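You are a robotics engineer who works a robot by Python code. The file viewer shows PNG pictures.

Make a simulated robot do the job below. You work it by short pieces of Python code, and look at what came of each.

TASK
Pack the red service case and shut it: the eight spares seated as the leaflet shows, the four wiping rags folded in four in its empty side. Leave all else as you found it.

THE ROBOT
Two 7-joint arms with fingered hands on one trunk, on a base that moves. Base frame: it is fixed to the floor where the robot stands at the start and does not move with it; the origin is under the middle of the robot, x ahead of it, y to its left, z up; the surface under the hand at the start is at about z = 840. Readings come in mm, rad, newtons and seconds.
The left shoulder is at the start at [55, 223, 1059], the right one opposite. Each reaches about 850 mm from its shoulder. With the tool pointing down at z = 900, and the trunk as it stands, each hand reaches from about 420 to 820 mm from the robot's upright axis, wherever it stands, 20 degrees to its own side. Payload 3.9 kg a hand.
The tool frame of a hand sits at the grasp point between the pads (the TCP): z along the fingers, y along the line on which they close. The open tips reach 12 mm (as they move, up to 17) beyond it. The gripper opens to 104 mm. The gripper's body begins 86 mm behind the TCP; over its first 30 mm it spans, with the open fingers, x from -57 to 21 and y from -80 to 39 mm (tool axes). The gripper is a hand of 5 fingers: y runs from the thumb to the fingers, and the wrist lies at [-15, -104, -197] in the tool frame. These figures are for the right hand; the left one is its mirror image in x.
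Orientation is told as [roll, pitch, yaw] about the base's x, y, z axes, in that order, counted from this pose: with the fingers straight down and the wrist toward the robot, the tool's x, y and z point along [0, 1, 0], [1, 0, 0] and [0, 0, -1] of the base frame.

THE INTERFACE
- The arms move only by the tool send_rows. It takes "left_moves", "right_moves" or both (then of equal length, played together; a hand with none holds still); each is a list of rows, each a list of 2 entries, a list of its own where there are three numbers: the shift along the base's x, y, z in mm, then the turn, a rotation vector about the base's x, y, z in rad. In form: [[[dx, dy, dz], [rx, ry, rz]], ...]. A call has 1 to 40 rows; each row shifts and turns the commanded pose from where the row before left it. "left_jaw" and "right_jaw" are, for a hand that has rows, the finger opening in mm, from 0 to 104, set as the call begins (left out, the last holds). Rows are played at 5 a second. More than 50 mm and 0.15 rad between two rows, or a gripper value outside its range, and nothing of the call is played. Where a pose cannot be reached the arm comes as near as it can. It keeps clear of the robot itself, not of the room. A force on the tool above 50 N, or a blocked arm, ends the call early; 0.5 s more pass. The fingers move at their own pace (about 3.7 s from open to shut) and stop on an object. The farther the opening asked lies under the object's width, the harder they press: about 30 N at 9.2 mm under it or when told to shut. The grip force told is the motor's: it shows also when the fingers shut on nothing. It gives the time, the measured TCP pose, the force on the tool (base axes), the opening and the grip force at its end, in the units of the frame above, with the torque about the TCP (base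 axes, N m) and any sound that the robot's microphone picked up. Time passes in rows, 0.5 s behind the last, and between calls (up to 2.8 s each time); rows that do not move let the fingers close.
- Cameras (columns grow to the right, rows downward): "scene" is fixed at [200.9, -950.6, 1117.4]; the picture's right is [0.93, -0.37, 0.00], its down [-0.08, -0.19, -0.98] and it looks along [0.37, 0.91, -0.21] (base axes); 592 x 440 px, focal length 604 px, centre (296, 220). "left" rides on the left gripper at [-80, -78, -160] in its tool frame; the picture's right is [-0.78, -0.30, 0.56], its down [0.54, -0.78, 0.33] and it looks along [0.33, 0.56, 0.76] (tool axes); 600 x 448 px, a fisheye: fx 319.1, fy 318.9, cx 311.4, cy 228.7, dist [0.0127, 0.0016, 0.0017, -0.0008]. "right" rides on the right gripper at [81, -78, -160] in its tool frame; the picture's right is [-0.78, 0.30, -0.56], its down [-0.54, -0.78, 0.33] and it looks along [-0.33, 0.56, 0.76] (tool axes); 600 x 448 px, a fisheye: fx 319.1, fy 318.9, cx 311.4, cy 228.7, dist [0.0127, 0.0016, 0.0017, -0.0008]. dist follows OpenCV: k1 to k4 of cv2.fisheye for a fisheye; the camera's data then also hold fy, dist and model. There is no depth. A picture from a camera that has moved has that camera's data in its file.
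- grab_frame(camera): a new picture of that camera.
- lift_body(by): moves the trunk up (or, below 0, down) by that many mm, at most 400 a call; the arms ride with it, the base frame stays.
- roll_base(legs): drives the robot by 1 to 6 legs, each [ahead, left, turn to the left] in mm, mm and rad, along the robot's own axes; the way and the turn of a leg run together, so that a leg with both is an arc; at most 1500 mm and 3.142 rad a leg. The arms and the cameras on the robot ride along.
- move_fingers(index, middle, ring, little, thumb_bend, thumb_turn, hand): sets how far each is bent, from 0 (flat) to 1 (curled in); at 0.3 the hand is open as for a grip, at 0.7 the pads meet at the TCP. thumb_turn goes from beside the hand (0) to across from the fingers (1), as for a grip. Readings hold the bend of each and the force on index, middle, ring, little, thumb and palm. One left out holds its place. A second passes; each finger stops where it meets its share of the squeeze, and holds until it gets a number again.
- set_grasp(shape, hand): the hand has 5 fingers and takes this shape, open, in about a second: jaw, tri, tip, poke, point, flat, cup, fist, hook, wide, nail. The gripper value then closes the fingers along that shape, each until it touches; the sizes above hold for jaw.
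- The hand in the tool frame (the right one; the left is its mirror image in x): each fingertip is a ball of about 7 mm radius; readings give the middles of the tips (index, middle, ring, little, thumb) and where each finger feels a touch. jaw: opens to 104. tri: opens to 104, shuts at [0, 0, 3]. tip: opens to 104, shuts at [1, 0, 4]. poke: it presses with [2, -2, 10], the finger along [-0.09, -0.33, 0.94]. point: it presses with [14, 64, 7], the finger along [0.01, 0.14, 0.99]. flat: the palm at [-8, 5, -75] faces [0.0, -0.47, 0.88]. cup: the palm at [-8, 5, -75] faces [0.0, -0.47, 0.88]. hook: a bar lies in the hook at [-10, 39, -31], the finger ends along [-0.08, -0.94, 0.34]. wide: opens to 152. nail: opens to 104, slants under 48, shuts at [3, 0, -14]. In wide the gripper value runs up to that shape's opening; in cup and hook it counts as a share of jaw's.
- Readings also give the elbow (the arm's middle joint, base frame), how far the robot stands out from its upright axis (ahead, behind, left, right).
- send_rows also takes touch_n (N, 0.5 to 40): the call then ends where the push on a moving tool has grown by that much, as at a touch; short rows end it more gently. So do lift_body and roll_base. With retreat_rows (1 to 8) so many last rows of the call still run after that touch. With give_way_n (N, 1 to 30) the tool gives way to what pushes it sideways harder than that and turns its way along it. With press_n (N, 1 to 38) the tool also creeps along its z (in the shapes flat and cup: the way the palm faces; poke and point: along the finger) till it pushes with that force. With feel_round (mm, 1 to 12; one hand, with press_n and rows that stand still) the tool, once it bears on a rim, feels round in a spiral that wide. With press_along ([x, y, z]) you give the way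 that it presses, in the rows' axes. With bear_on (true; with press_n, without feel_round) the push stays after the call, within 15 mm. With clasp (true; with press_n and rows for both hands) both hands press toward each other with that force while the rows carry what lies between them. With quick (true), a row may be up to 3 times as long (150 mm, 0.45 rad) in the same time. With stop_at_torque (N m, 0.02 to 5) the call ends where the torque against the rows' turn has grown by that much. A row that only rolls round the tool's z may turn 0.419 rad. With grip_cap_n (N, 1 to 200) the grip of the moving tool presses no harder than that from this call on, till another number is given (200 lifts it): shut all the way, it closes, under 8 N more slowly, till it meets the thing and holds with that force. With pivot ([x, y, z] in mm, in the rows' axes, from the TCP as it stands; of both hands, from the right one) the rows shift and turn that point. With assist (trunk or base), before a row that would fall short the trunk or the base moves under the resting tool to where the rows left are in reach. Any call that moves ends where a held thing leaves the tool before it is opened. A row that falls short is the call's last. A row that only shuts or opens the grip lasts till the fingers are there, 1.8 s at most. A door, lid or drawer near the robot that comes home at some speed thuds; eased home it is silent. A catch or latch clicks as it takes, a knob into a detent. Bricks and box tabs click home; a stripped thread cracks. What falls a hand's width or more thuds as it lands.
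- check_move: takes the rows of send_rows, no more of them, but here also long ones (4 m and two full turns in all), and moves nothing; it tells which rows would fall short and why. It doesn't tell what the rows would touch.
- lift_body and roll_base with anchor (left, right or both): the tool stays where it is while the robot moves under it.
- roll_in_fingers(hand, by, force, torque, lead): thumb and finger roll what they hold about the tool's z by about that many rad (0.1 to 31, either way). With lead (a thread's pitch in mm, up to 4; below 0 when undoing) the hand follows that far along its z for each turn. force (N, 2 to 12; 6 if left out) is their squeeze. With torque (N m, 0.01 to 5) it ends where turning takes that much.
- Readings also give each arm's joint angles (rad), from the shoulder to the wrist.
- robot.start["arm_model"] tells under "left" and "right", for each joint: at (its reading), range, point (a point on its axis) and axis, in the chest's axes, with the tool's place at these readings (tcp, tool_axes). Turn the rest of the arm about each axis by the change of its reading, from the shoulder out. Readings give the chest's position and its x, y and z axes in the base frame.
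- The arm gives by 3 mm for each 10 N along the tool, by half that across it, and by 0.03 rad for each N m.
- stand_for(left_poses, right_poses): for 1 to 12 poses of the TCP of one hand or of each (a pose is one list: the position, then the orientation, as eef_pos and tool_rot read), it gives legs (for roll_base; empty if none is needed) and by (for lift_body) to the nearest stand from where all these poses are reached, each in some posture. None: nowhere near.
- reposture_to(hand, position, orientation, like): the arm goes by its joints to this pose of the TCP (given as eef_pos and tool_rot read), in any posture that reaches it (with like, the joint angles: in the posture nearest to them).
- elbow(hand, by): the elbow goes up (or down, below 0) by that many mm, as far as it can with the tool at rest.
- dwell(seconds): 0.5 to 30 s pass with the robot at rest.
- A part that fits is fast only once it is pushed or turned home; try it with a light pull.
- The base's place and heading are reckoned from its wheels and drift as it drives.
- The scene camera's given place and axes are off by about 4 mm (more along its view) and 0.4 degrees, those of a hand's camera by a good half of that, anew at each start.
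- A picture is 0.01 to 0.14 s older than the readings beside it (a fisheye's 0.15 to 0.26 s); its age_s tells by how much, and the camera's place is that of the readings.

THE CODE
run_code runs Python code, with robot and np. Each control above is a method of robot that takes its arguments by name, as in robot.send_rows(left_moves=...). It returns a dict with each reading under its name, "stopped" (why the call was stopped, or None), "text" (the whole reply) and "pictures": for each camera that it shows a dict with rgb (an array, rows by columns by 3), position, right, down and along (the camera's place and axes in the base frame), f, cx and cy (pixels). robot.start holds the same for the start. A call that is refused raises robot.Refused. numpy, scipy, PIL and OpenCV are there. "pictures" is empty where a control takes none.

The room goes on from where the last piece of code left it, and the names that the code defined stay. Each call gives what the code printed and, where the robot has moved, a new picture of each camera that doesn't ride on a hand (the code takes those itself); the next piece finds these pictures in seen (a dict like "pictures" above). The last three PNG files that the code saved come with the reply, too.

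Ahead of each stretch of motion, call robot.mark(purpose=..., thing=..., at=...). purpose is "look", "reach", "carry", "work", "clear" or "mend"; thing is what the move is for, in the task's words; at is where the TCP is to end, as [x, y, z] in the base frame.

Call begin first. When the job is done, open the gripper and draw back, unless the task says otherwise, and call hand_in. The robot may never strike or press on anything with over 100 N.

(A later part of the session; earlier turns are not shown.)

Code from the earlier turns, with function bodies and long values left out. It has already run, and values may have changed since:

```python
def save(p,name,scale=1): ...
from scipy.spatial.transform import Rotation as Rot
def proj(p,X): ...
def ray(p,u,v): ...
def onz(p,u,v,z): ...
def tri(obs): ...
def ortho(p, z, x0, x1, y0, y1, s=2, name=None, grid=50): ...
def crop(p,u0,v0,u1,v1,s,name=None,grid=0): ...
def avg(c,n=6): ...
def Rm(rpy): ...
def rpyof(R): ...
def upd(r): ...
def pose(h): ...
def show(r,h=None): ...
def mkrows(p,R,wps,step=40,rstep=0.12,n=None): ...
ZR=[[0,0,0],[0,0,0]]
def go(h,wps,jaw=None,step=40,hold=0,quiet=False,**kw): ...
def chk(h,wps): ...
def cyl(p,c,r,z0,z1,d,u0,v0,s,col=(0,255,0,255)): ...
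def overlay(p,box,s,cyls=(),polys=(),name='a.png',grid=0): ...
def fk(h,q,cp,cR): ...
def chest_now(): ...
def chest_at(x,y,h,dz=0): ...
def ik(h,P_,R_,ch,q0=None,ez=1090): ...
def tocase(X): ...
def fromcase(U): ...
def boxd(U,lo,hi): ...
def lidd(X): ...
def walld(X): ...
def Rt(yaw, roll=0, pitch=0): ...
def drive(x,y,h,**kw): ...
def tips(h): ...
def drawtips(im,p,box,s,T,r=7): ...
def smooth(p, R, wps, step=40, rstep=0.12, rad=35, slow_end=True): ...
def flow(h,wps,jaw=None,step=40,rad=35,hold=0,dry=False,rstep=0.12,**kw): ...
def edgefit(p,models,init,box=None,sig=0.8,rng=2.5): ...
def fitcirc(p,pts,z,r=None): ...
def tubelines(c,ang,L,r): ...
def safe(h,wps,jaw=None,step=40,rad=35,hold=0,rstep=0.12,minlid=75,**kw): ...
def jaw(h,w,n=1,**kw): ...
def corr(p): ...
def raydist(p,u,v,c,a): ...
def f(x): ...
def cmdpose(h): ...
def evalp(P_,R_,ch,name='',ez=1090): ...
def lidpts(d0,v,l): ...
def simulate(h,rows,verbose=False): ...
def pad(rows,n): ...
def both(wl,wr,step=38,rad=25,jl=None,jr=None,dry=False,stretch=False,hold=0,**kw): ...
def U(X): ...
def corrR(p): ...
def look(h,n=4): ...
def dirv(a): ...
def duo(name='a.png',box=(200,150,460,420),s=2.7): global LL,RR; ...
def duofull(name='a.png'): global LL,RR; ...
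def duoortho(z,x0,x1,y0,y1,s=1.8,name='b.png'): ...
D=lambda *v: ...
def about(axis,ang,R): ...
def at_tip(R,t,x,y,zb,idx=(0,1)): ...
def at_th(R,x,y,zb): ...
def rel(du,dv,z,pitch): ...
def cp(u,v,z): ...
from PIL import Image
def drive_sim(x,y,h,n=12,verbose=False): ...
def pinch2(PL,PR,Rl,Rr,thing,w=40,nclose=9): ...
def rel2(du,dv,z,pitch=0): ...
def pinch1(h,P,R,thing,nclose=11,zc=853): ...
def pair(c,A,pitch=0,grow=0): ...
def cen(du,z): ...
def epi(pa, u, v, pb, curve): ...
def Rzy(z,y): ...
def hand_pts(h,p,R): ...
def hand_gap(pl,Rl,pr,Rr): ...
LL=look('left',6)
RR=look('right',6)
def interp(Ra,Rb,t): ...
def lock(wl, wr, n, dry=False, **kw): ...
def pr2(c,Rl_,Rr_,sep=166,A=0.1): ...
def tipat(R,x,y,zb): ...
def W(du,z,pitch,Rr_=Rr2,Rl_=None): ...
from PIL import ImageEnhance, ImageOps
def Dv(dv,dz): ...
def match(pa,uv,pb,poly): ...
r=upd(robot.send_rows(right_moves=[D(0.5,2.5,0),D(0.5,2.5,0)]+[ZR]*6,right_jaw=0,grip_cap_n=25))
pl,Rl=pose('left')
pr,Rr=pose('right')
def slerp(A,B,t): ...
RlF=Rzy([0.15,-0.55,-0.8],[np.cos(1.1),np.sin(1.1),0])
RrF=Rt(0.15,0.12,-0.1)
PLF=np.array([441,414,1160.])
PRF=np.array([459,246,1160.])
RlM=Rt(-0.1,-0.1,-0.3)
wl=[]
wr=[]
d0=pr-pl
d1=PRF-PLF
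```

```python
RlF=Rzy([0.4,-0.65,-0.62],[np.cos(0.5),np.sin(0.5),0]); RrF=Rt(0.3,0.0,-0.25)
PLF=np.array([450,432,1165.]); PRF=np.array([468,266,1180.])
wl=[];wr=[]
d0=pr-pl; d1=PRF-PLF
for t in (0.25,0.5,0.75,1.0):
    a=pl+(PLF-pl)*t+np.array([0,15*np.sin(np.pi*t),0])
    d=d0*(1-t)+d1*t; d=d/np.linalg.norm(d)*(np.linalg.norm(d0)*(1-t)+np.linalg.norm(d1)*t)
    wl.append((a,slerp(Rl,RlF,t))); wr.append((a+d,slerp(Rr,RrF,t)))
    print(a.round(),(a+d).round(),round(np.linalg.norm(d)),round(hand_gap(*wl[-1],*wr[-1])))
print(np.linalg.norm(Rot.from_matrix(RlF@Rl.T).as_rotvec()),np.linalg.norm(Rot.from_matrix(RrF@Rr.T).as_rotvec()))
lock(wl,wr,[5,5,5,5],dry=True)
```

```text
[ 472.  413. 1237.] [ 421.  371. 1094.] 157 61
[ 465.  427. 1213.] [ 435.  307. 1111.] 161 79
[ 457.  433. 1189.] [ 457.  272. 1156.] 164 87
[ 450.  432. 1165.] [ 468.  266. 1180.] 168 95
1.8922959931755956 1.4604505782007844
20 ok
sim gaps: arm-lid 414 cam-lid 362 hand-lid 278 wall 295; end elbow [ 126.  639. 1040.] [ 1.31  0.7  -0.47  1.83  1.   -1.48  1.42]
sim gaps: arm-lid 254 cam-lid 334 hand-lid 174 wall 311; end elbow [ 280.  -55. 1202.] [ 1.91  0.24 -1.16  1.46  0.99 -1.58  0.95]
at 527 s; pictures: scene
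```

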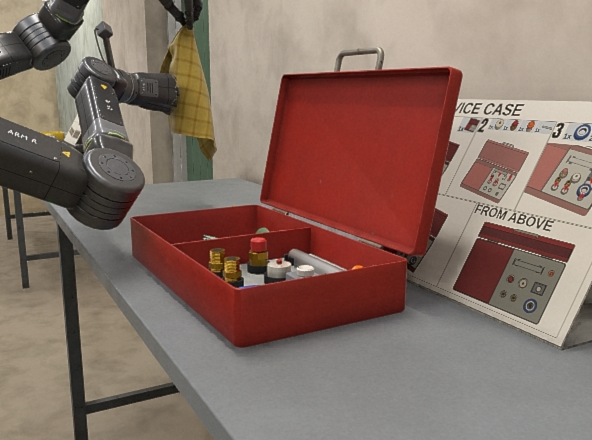

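```python
robot.mark(purpose='work',thing='yellow wiping rag (spread between the hands)',at=PRF.tolist())
lock(wl,wr,[5,5,5,5],hold=3)
```

```text
t 532.7 stopped: None
left pos [ 450.   430.9 1164.7] rot [-0.887 -0.024  0.531] F [-0.2, -1.7, 0.9] w 0.0 gf 25.3 ff [0.0, 0.1, 0.0, 0.0, 0.0, 0.0]
   q [1.312, 0.707, -0.475, 1.831, 1.005, -1.477, 1.424] elb [124.0, 638.0, 1043.0]
right pos [ 468.1  266.3 1180.1] rot [ 0.005 -0.251  0.298] F [0.0, 0.2, -0.9] w 0.0 gf 24.8 ff [0.0, 0.0, 0.0, 0.0, 0.0, 0.0]
   q [1.923, 0.237, -1.173, 1.464, 1.0, -1.576, 0.962] elb [279.0, -58.0, 1205.0]
  >> left joints allow a turn about the tool's z of: [2.967, -2.269]
  >> right joints allow a turn about the tool's z of: [1.571, -1.745]
at 533 s; pictures: scene
```

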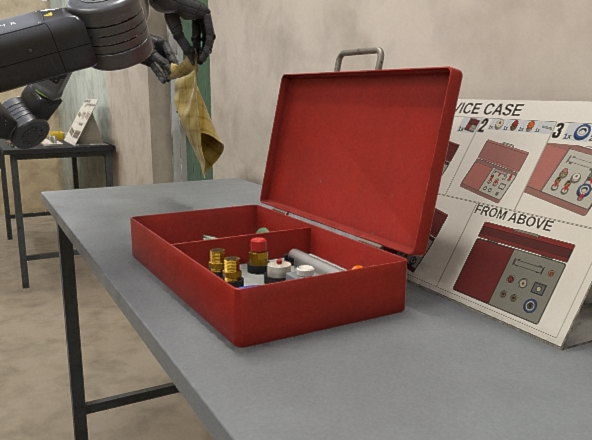

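```python
duofull('a.png')
S=avg('scene',3); crop(S,100,0,320,230,4.2,'b.png',grid=20)
```

```text
at 534 s; pictures: a.png, b.png
```

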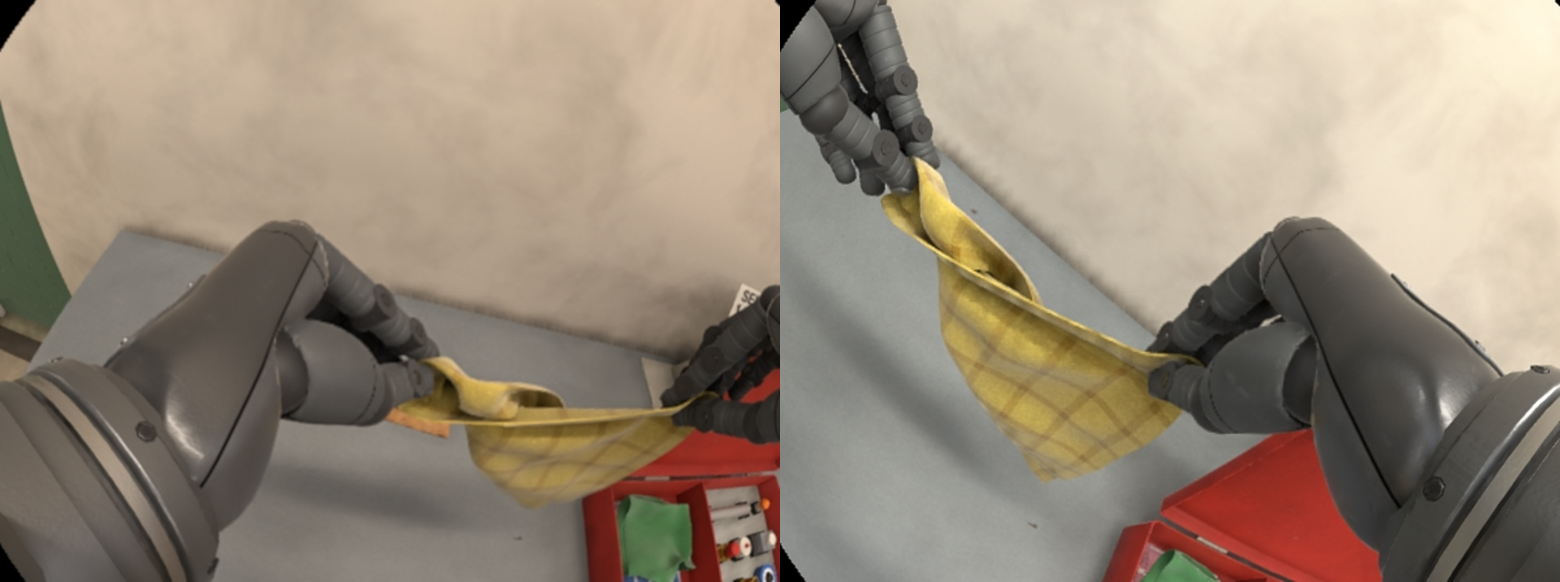

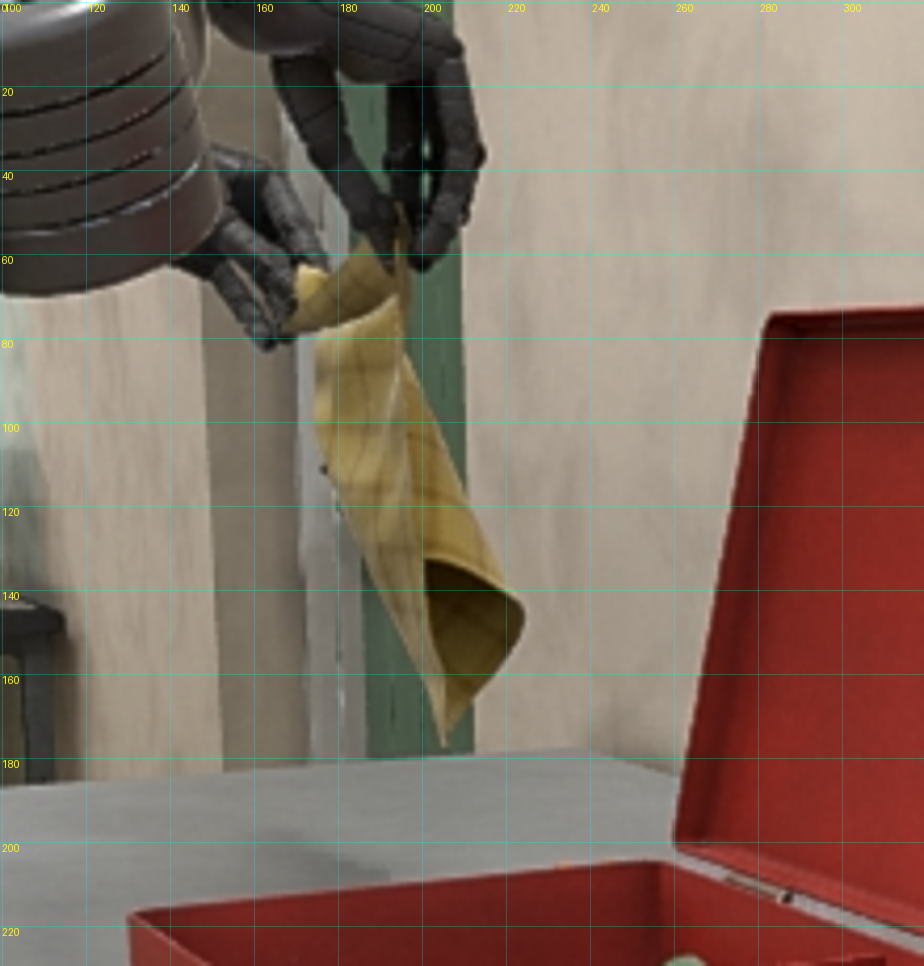

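```python
pl,Rl=pose('left'); pr,Rr=pose('right')
PRF=np.array([478,280,1215.]); RrF=Rt(0.45,-0.45,-0.35)
PLF=np.array([432,372,1086.]); RlF=Rzy([0.45,-0.8,-0.35],[np.cos(0.5),np.sin(0.5),0])
wl=[];wr=[]
d0=pl-pr; d1=PLF-PRF
for t in (0.33,0.67,1.0):
    a=pr+(PRF-pr)*t
    d=d0*(1-t)+d1*t; d=d/np.linalg.norm(d)*(np.linalg.norm(d0)*(1-t)+np.linalg.norm(d1)*t)
    wr.append((a,slerp(Rr,RrF,t))); wl.append((a+d,slerp(Rl,RlF,t)))
    print(a.round(),(a+d).round(),round(np.linalg.norm(d)),round(hand_gap(*wl[-1],*wr[-1])))
lock(wl,wr,[3,3,3],dry=True)
```

```text
[ 471.  271. 1192.] [ 442.  423. 1134.] 166 84
[ 475.  275. 1203.] [ 435.  401. 1104.] 165 70
[ 478.  280. 1215.] [ 432.  372. 1086.] 165 56
9 ok
sim gaps: arm-lid 471 cam-lid 438 hand-lid 292 wall 312; end elbow [ 75. 625. 936.] [ 0.85  0.67 -0.37  2.09  0.79 -1.12  1.64]
sim gaps: arm-lid 297 cam-lid 371 hand-lid 191 wall 306; end elbow [ 262.   -7. 1250.] [ 2.07  0.09 -1.35  1.35  0.86 -1.62  0.75]
at 534 s; pictures: scene
```

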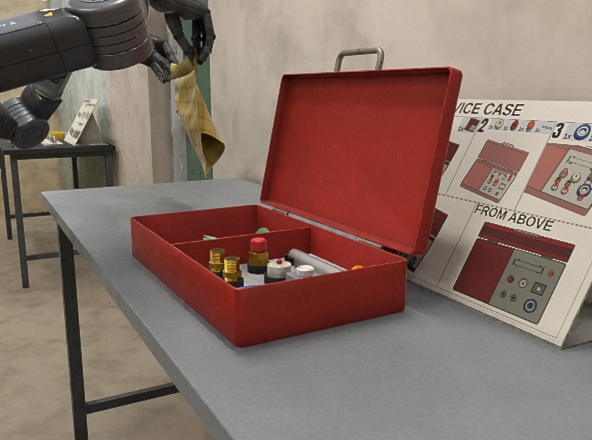

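```python
robot.mark(purpose='mend',thing='yellow wiping rag (twisted corner)',at=PLF.tolist())
lock(wl,wr,[3,3,3])
p,R=pose('left'); back=-R[:,2]*12
rows=[ZR]*3+[[[float(back[0]),float(back[1]),float(back[2])-2],[0,0,0]]]*5+[ZR]*2
r=upd(robot.send_rows(left_moves=rows,left_jaw=44)); show(r,'left')
```

```text
t 536.4 stopped: None
left pos [ 431.2  371.2 1086.5] rot [-1.211 -0.005  0.518] F [0.6, -2.7, 3.9] w 0.0 gf 25.3 ff [0.1, 0.1, 0.1, 0.1, 0.0, 0.0]
   q [0.852, 0.681, -0.382, 2.103, 0.787, -1.107, 1.665] elb [72.0, 626.0, 939.0]
right pos [ 477.9  280.3 1215.1] rot [-0.454 -0.352  0.457] F [-0.9, 1.0, -3.4] w 0.0 gf 24.9 ff [0.0, 0.0, 0.0, 0.1, 0.0, 0.0]
   q [2.068, 0.084, -1.335, 1.354, 0.85, -1.627, 0.744] elb [262.0, -9.0, 1248.0]
  >> left joints allow a turn about the tool's z of: [0.698, -1.745]
  >> right joints allow a turn about the tool's z of: [1.222, -1.571]
t 539.5 stopped: None
left pos [ 403.   420.  1096.9] rot [-1.208 -0.003  0.517] F [-0.2, -1.5, 1.3] w 42.8 gf 0.0 ff [0.0, 0.0, 0.0, 0.0, 0.0, 0.0]
   q [0.771, 0.833, -0.243, 2.142, 0.967, -1.073, 1.604] elb [31.0, 660.0, 952.0]
  >> left joints allow a turn about the tool's z of: [0.698, -1.92]
at 540 s; pictures: scene
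```

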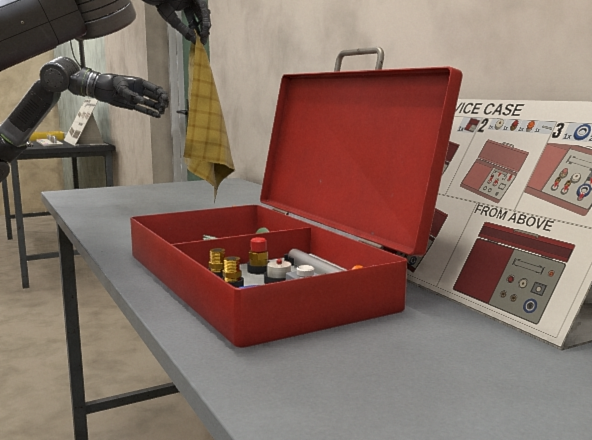

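```python
duofull('a.png')
S=avg('scene',3); crop(S,100,0,320,230,4.2,'b.png',grid=20)
```

```text
at 543 s; pictures: a.png, b.png
```

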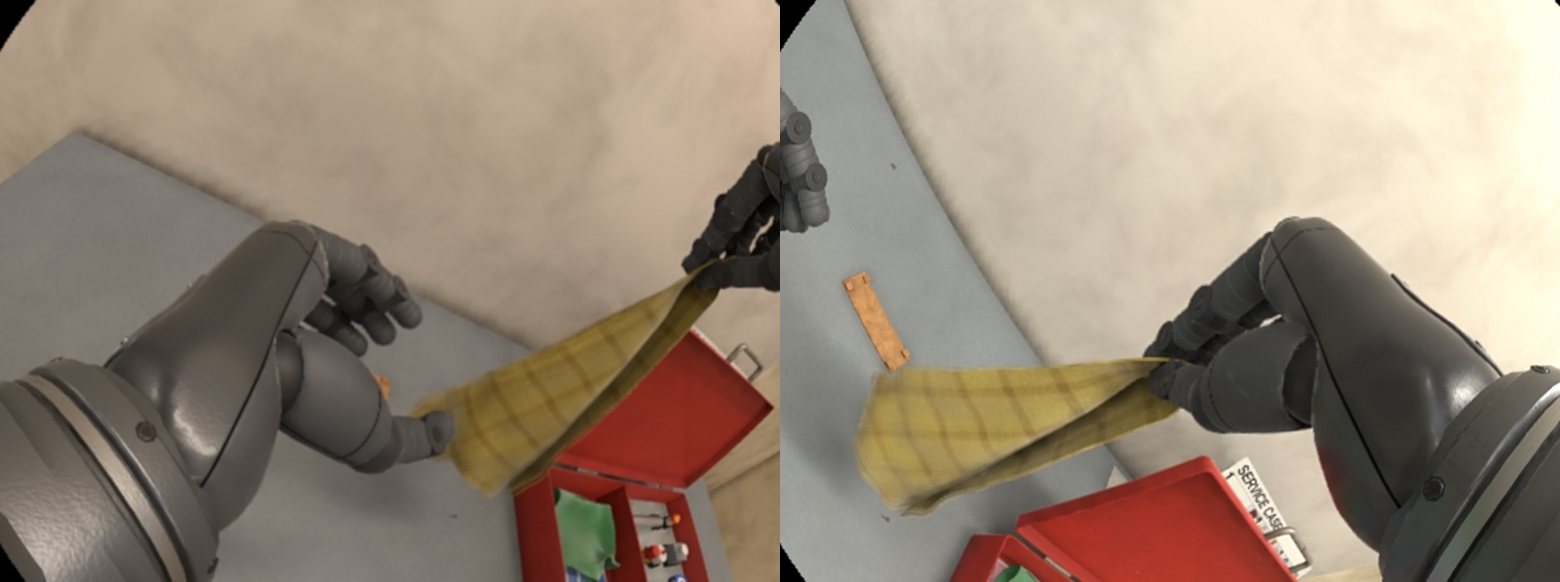

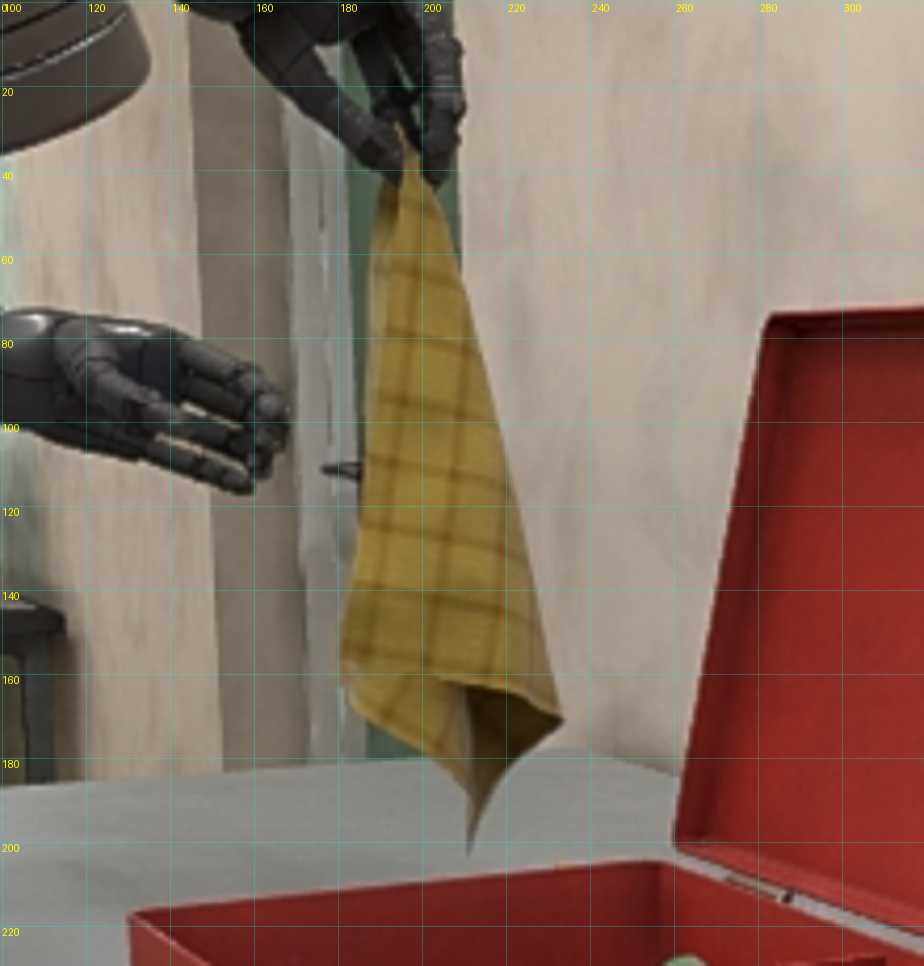

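```python
duofull('c.png')
S=avg('scene',3)
a=crop(LL,300,250,480,410,4.4,grid=20); b=crop(RR,40,260,220,420,4.4,grid=20)
im=Image.new('RGB',(a.width+b.width,a.height)); im.paste(a,(0,0)); im.paste(b,(a.width,0)); ImageOps.autocontrast(im,cutoff=0.5).save('a.png')
crop(S,160,110,260,210,8,'b.png',grid=10)
```

```text
at 543 s; pictures: c.png, a.png, b.png
```

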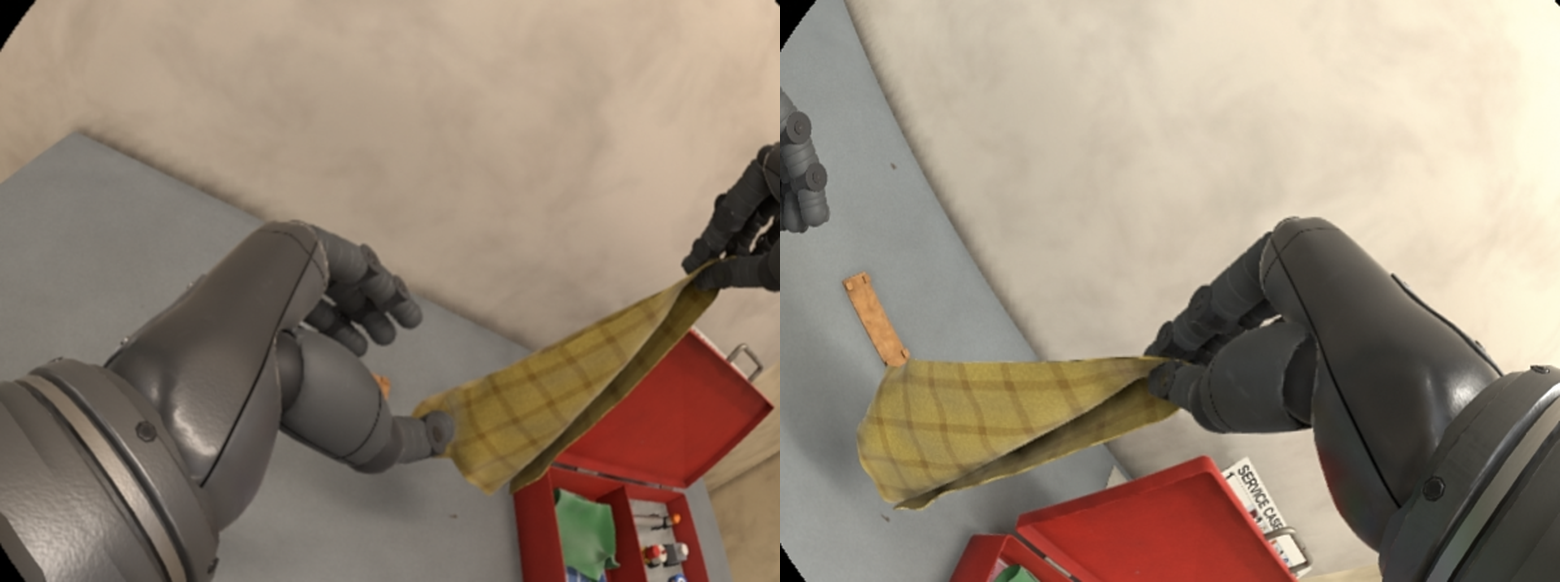

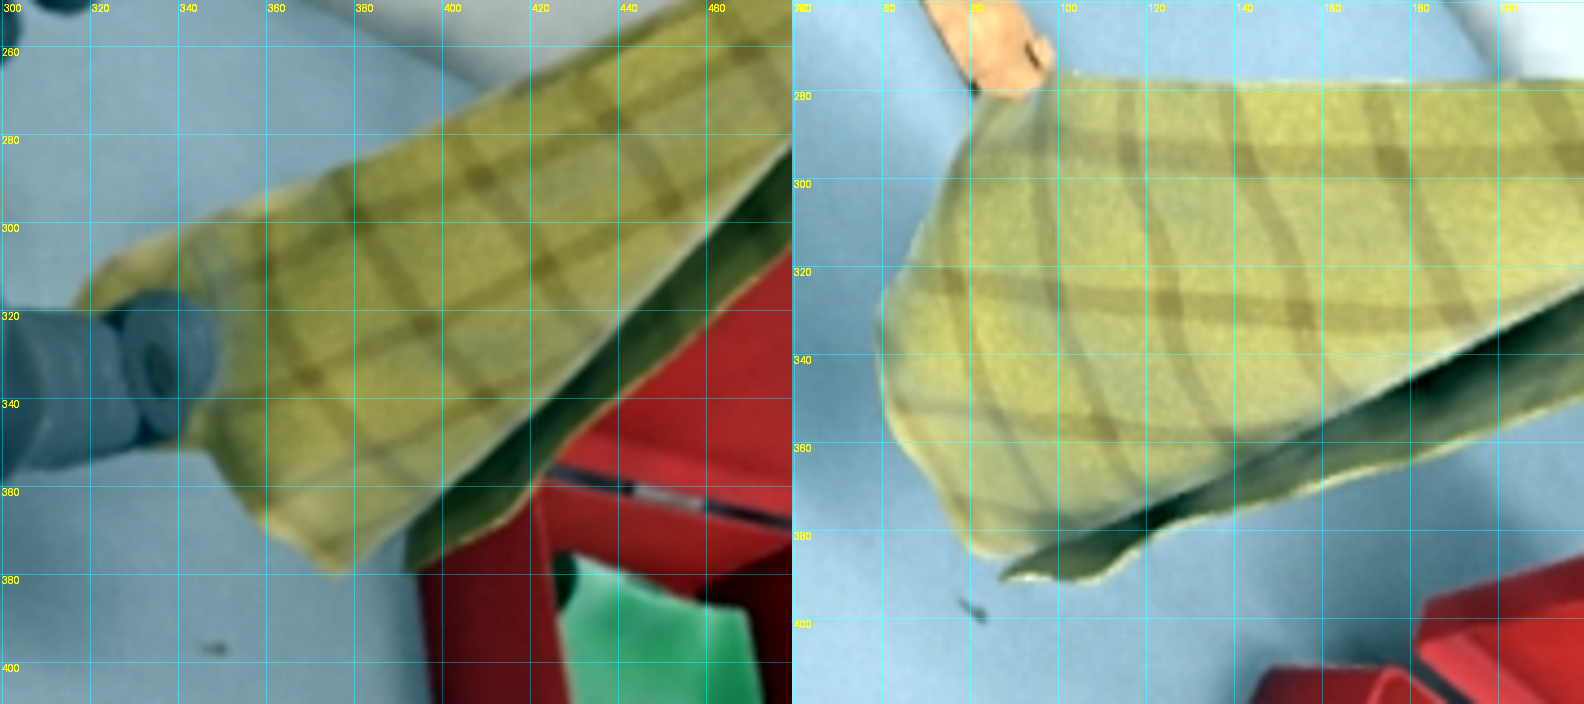

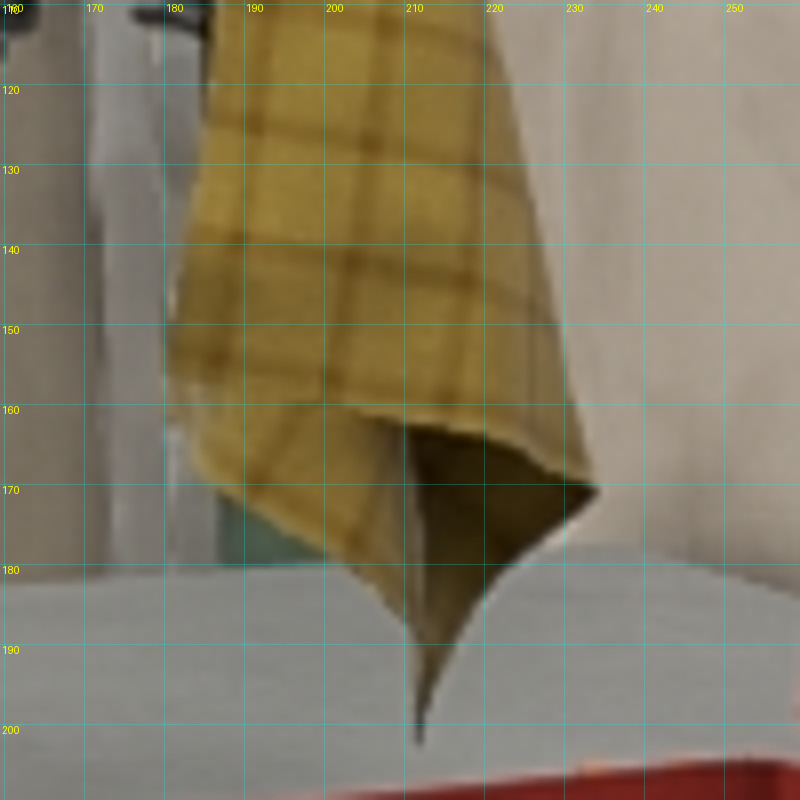

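```python
Rp=[(174,296),(142,294),(116,292),(97,290),(80,293)]
Lp=[(467,264),(438,277),(408,290),(381,299),(358,308),(340,314)]
for a in Rp:
    print(a,[ (b,tri([(RR,*a),(LL,*b)])[0].round().tolist(),round(float(np.linalg.norm(tri([(RR,*a),(LL,*b)])[1])),1)) for b in Lp if np.linalg.norm(tri([(RR,*a),(LL,*b)])[1])<9])
Rp2=[(156,331),(125,328),(98,326),(77,324)]; Lp2=[(452,297),(423,310),(396,323),(369,334),(347,343)]
for a in Rp2:
    print(a,[ (b,tri([(RR,*a),(LL,*b)])[0].round().tolist(),round(float(np.linalg.norm(tri([(RR,*a),(LL,*b)])[1])),1)) for b in Lp2 if np.linalg.norm(tri([(RR,*a),(LL,*b)])[1])<9])
print('ridge end',tri([(RR,81,385),(LL,376,380)]))
print('C',tri([(RR,87,391),(LL,392,379),(S,180.5,157)]))
print(LL['position'],RR['position'])
```

```text
(174, 296) [((467, 264), [460.0, 306.0, 1138.0], 1.0), ((438, 277), [491.0, 292.0, 1098.0], 8.9)]
(142, 294) [((467, 264), [435.0, 325.0, 1147.0], 7.8), ((438, 277), [458.0, 316.0, 1113.0], 0.0), ((408, 290), [489.0, 303.0, 1067.0], 7.6)]
(116, 292) [((438, 277), [437.0, 331.0, 1124.0], 7.3), ((408, 290), [460.0, 323.0, 1084.0], 0.1), ((381, 299), [488.0, 315.0, 1038.0], 4.8)]
(97, 290) [((408, 290), [442.0, 336.0, 1095.0], 5.1), ((381, 299), [465.0, 330.0, 1056.0], 0.5), ((358, 308), [489.0, 323.0, 1011.0], 4.5), ((340, 314), [513.0, 317.0, 967.0], 7.8)]
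(80, 293) [((381, 299), [447.0, 339.0, 1067.0], 8.1), ((358, 308), [467.0, 334.0, 1027.0], 3.1), ((340, 314), [487.0, 330.0, 988.0], 0.0)]
(156, 331) [((452, 297), [458.0, 286.0, 1104.0], 0.1), ((423, 310), [491.0, 265.0, 1052.0], 6.7)]
(125, 328) [((452, 297), [431.0, 310.0, 1118.0], 7.8), ((423, 310), [454.0, 296.0, 1076.0], 1.0), ((396, 323), [483.0, 280.0, 1023.0], 5.9)]
(98, 326) [((423, 310), [430.0, 317.0, 1093.0], 8.6), ((396, 323), [450.0, 306.0, 1050.0], 1.6), ((369, 334), [478.0, 292.0, 992.0], 4.0), ((347, 343), [507.0, 278.0, 929.0], 8.7)]
(77, 324) [((396, 323), [430.0, 323.0, 1067.0], 7.5), ((369, 334), [450.0, 313.0, 1019.0], 2.0), ((347, 343), [472.0, 304.0, 966.0], 2.6)]
ridge end (array([436.9, 255.2, 963.1]), [[0.5, -1.2], [0.2, 1.1]])
C (array([433.1, 251.8, 985.9]), [[4.1, -2.1], [-0.2, -0.5], [-2.4, 1.0]])
[ 273.98305  485.16628 1228.5852 ] [ 316.64282  357.68866 1291.99335]
at 543 s; pictures: none, as the robot has not moved
```

```python
pl,Rl=pose('left'); pr,Rr=pose('right')
RrF=about([0,0,1],0.8,Rr); PRF=np.array([485,300,1235.])
az=-1.35; dn=0.45
zd=np.r_[dirv(az)[:2]*np.cos(dn),-np.sin(dn)]; Rg=Rzy(zd,dirv(az+np.pi/2))
G=np.array([451,325,1030.]); pre=G-zd*85
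print(pre.round(),round(hand_gap(pre,Rg,PRF,RrF)),round(hand_gap(G,Rg,PRF,RrF)))
lock([(pre,Rg)],[(PRF,RrF)],[9],dry=True)
```

```text
[ 434.  400. 1067.] 162 144
9 ok
sim gaps: arm-lid 498 cam-lid 456 hand-lid 305 wall 321; end elbow [ 67. 646. 957.] [ 0.9   0.75 -0.36  1.84  1.31 -1.05  1.11]
sim gaps: arm-lid 283 cam-lid 345 hand-lid 211 wall 308; end elbow [ 278.  -67. 1203.] [ 1.91  0.27 -1.09  1.34  1.28 -1.15 -0.07]
at 543 s; pictures: scene
```

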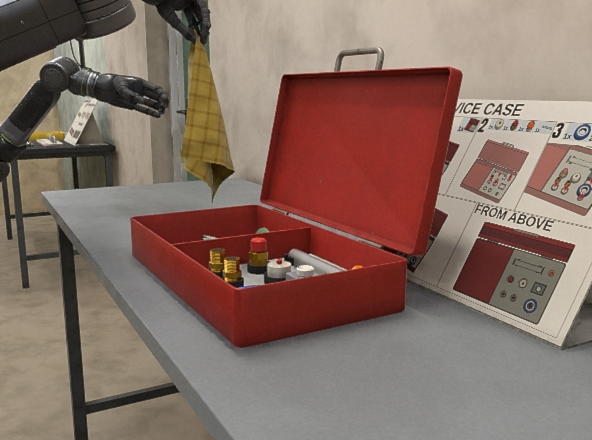

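```python
robot.mark(purpose='reach',thing='yellow wiping rag (corner, clean hold)',at=G.tolist())
lock([(pre,Rg)],[(PRF,RrF)],[10],hold=3)
```

```text
t 546.1 stopped: None
left pos [ 434.1  400.2 1066.1] rot [-1.124  0.002  0.223] F [-0.6, -1.3, 0.7] w 42.8 gf 0.2 ff [0.1, 0.0, 0.0, 0.1, 0.1, 0.0]
   q [0.894, 0.761, -0.36, 1.845, 1.321, -1.04, 1.112] elb [64.0, 646.0, 959.0]
right pos [ 484.4  300.1 1235.4] rot [-0.457 -0.354  1.253] F [0.6, -0.1, -1.2] w 0.0 gf 25.2 ff [0.0, 0.0, 0.1, 0.0, 0.0, 0.0]
   q [1.922, 0.272, -1.096, 1.347, 1.271, -1.147, -0.059] elb [278.0, -71.0, 1205.0]
  >> left joints allow a turn about the tool's z of: [2.443, -2.793]
  >> right joints allow a turn about the tool's z of: [2.269, -1.047]
at 546 s; pictures: scene
```

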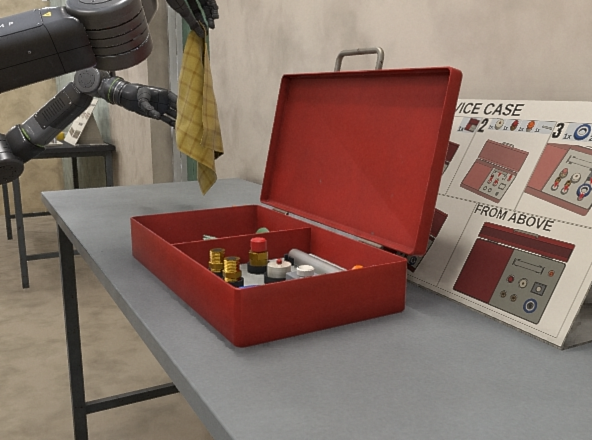

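```python
S=avg('scene',3); duofull('a.png')
crop(S,100,0,320,230,4.2,'b.png',grid=20)
```

```text
at 548 s; pictures: a.png, b.png
```

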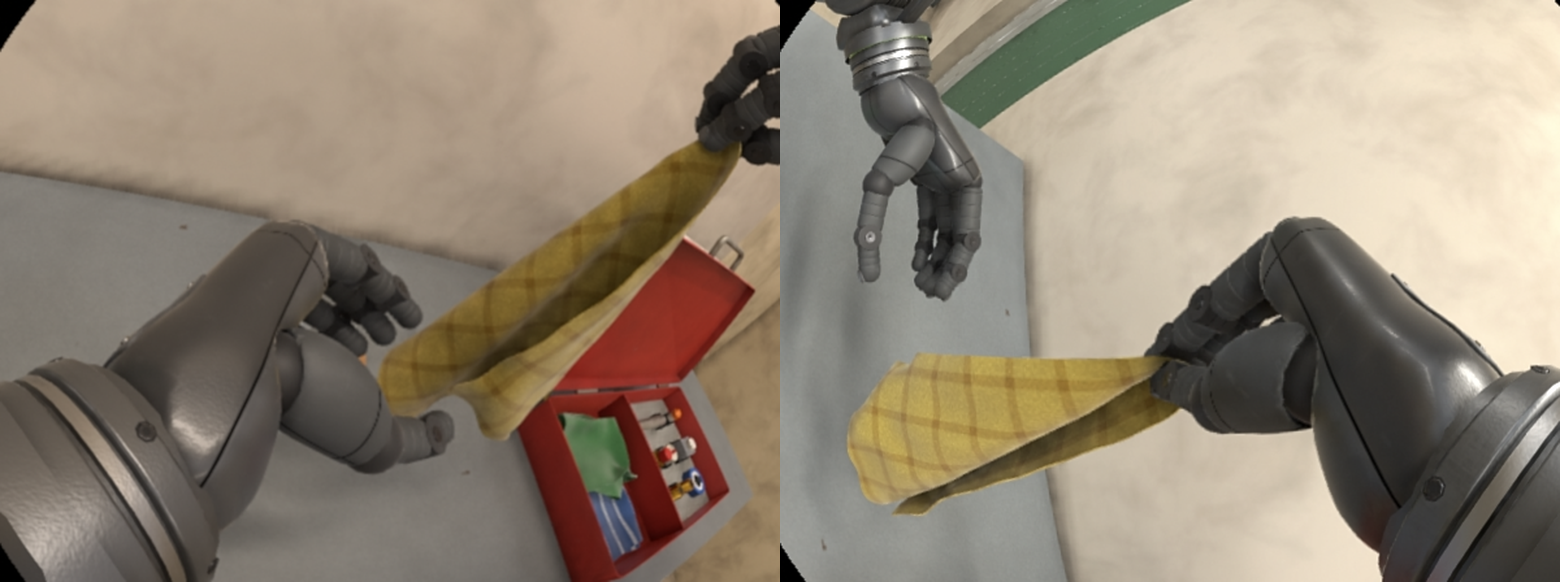

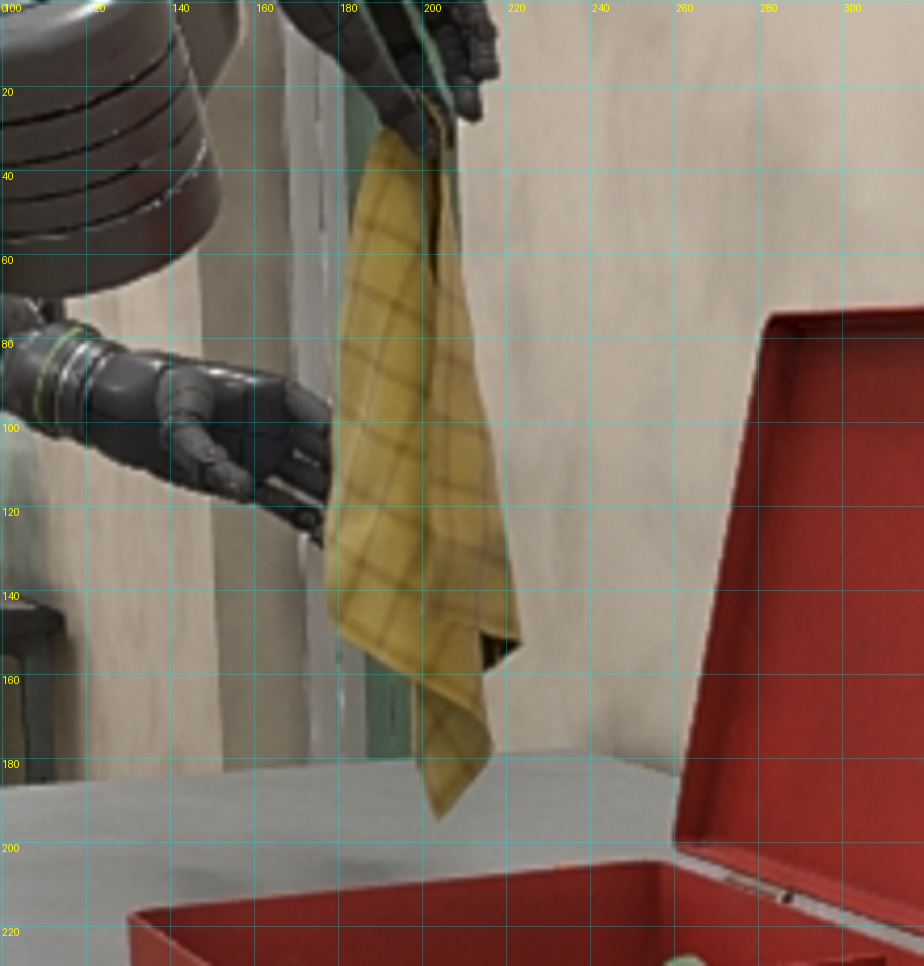

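```python
duofull('c.png')
a=crop(LL,270,200,430,350,5,grid=20); b=crop(RR,40,240,200,390,5,grid=20)
im=Image.new('RGB',(a.width+b.width,a.height)); im.paste(a,(0,0)); im.paste(b,(a.width,0)); im.save('a.png')
a=crop(LL,270,200,430,350,5); b=crop(RR,40,240,200,390,5)
im=Image.new('RGB',(a.width+b.width,a.height)); im.paste(ImageEnhance.Contrast(ImageEnhance.Brightness(a).enhance(1.5)).enhance(1.8),(0,0)); im.paste(ImageEnhance.Contrast(b).enhance(2),(a.width,0)); im.save('b.png')
print(LL['position'],RR['position'])
```

```text
[ 333.03068  488.69986 1207.6609 ] [ 316.02539  239.28368 1310.40071]
at 548 s; pictures: c.png, a.png, b.png
```

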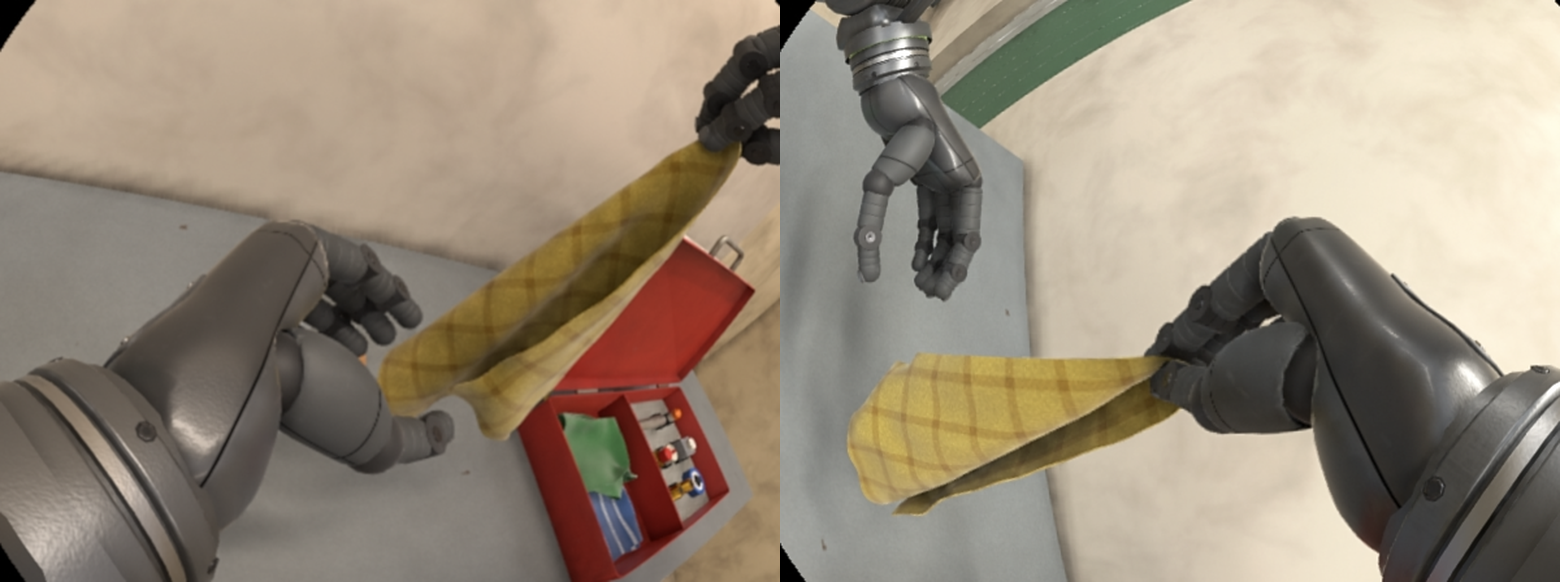

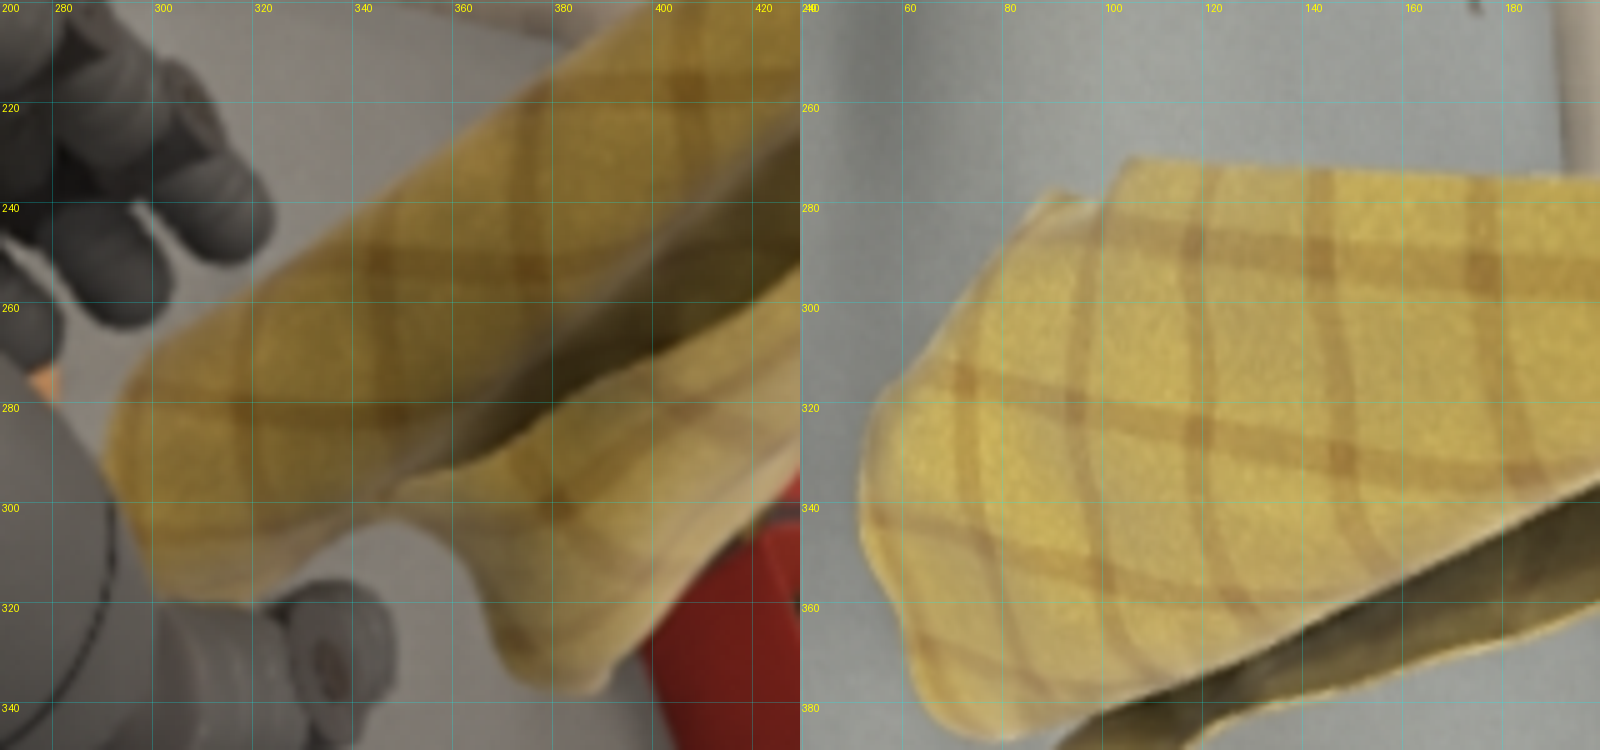

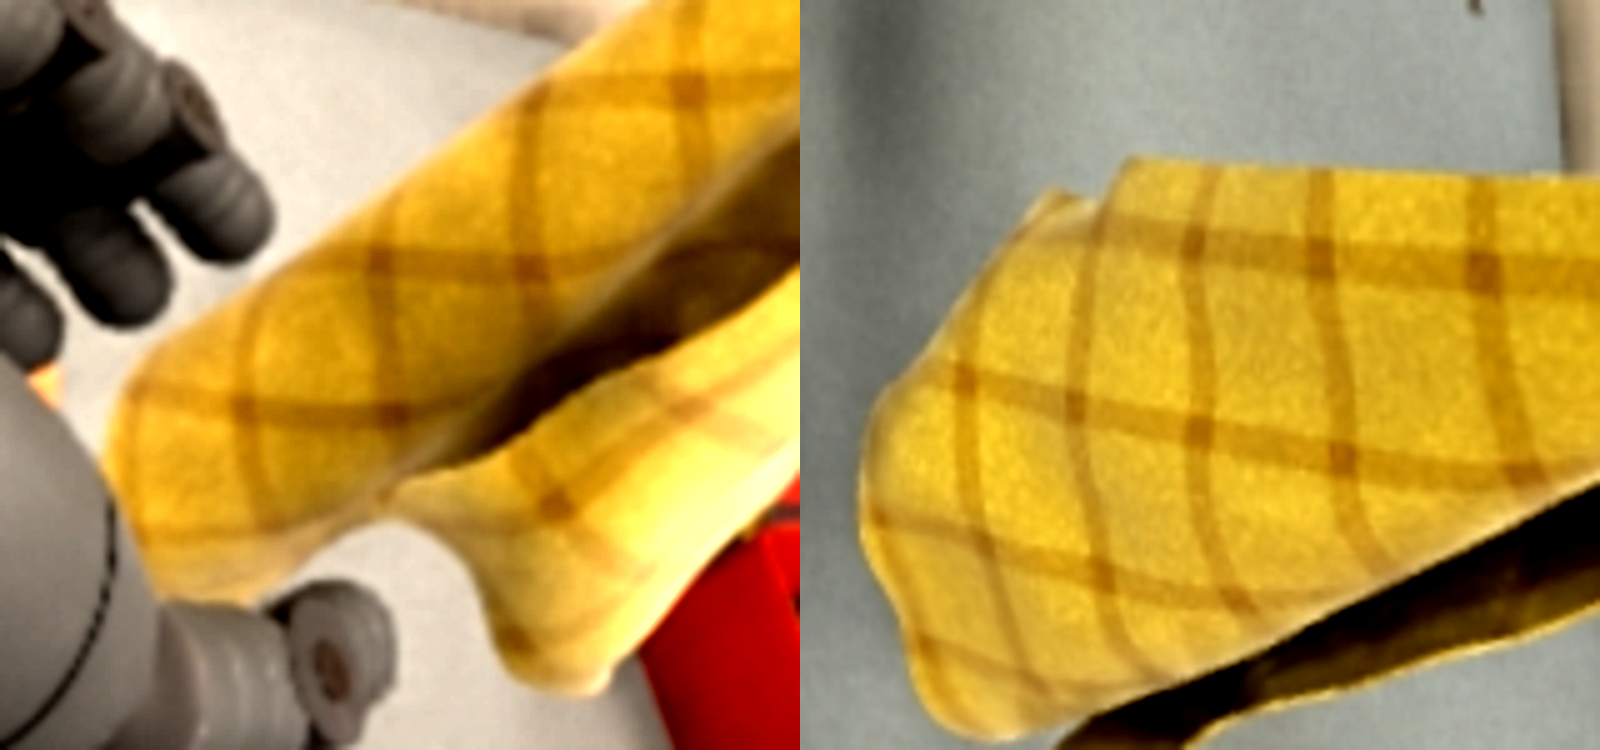

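```python
for nm,l,r_ in(('corner',(346,299),(90,278)),('kink',(378,280),(106,271)),('2x34',(381,300),(73,316)),('2x61',(407,281),(95,321)),('3x5',(372,328),(55,344)),('1x34',(374,287),(80,291)),('1x61',(398,273),(99,285)),('ridge',(388,337),(75,387))):
    print(nm,tri([(LL,*l),(RR,*r_)]))
def match0(pa,uv,pb,poly):
    best=None; poly=np.array(poly,float)
    for i in range(len(poly)-1):
        for t in np.linspace(0,1,21):
            q=poly[i]*(1-t)+poly[i+1]*t
            X,e=tri([(pa,*uv),(pb,*q)]); err=np.linalg.norm(e)
            if best is None or err<best[0]: best=(round(float(err),1),X,q.round(1))
    return best
edge=[(470,222),(430,252),(405,267),(380,279),(362,292),(350,295),(346,299)]
for uv in ((176,274),(144,273),(122,272),(106,271),(90,278)): print(uv,match0(RR,uv,LL,edge))
for uv in ((52,335),(55,352),(62,372)): print(uv,match0(RR,uv,LL,[(346,300),(355,306),(362,312),(367,325),(372,335),(390,338)]))
print('lobe behind',tri([(LL,292,290),(S,204,194)]))
```

```text
corner (array([ 453.9,  350.3, 1029.1]), [[0.0, -2.1], [-1.6, -0.0]])
kink (array([ 450.4,  346.7, 1065.8]), [[0.1, -3.0], [-2.4, 0.1]])
2x34 (array([ 450.1,  312.6, 1026.4]), [[0.5, 7.8], [6.9, -0.3]])
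2x61 (array([ 456.3,  305.2, 1054.8]), [[0.2, 4.8], [4.4, -0.3]])
3x5 (array([448.6, 289.6, 981.9]), [[0.2, 4.3], [4.0, 0.1]])
1x34 (array([ 448.6,  333.1, 1043. ]), [[0.6, 10.0], [8.3, -0.5]])
1x61 (array([ 448.5,  332.2, 1071.3]), [[0.1, 5.2], [4.3, -0.3]])
ridge (array([464.9, 248.8, 964. ]), [[0.4, -9.2], [-9.5, -0.6]])
(176, 274) (18.6, array([ 456.6,  323.9, 1144. ]), array([470., 222.]))
(144, 273) (0.3, array([ 448.3,  327.2, 1130.9]), array([460. , 229.5]))
(122, 272) (0.0, array([ 446.4,  334.6, 1103.7]), array([426.2, 254.2]))
(106, 271) (0.1, array([ 447.7,  343.4, 1074.9]), array([390. , 274.2]))
(90, 278) (0.0, array([ 453.5,  349. , 1033.6]), array([350.6, 294.8]))
(52, 335) (0.4, array([ 430.7,  292.7, 1007.4]), array([390., 338.]))
(55, 352) (0.1, array([444.5, 280.9, 982.2]), array([380.1, 336.4]))
(62, 372) (0.1, array([466.4, 264.4, 950. ]), array([370., 331.]))
lobe behind (array([516.7, 339.9, 903.8]), [[-3.5, 12.5], [5.7, -4.4]])
at 548 s; pictures: none, as the robot has not moved
```

```python
az=-1.4; dn=0.4
zd=np.r_[dirv(az)[:2]*np.cos(dn),-np.sin(dn)]; Rg=Rzy(zd,dirv(az+np.pi/2))
G=np.array([453,327,1035.])
wps=[(G-zd*40,Rg),(G,Rg)]
print(hand_gap(G,Rg,*pose('right'))); flow('left',wps,step=13,dry=True)
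flow('left',wps,step=13,rad=10,jaw=38,hold=2)
print(tips('left').round())
duofull('c.png')
a=crop(LL,250,200,430,370,4.4,grid=20); b=crop(RR,20,220,200,390,4.4,grid=20)
im=Image.new('RGB',(a.width+b.width,a.height)); im.paste(a,(0,0)); im.paste(b,(a.width,0)); im.save('a.png')
```

```text
148.05218147031036
sim gaps: arm-lid 427 cam-lid 390 hand-lid 228 wall 310; end elbow [ 92. 607. 931.] [ 0.88  0.6  -0.47  1.81  1.19 -0.96  1.14]
7 every row is in reach
t 549.4 stopped: None
left pos [ 452.3  327.7 1034.2] rot [-1.168 -0.002  0.173] F [-0.3, -1.3, 0.4] w 38.0 gf 0.1 ff [0.0, 0.0, 0.0, 0.0, 0.0, 0.0]
   q [0.876, 0.602, -0.461, 1.822, 1.19, -0.958, 1.134] elb [89.0, 606.0, 932.0]
  >> left joints allow a turn about the tool's z of: [2.443, -2.793]
[[ 479.  327. 1038.]
 [ 478.  333. 1022.]
 [ 478.  343. 1009.]
 [ 477.  360. 1000.]
 [ 426.  321. 1032.]]
at 551 s; pictures: scene, c.png, a.png
```

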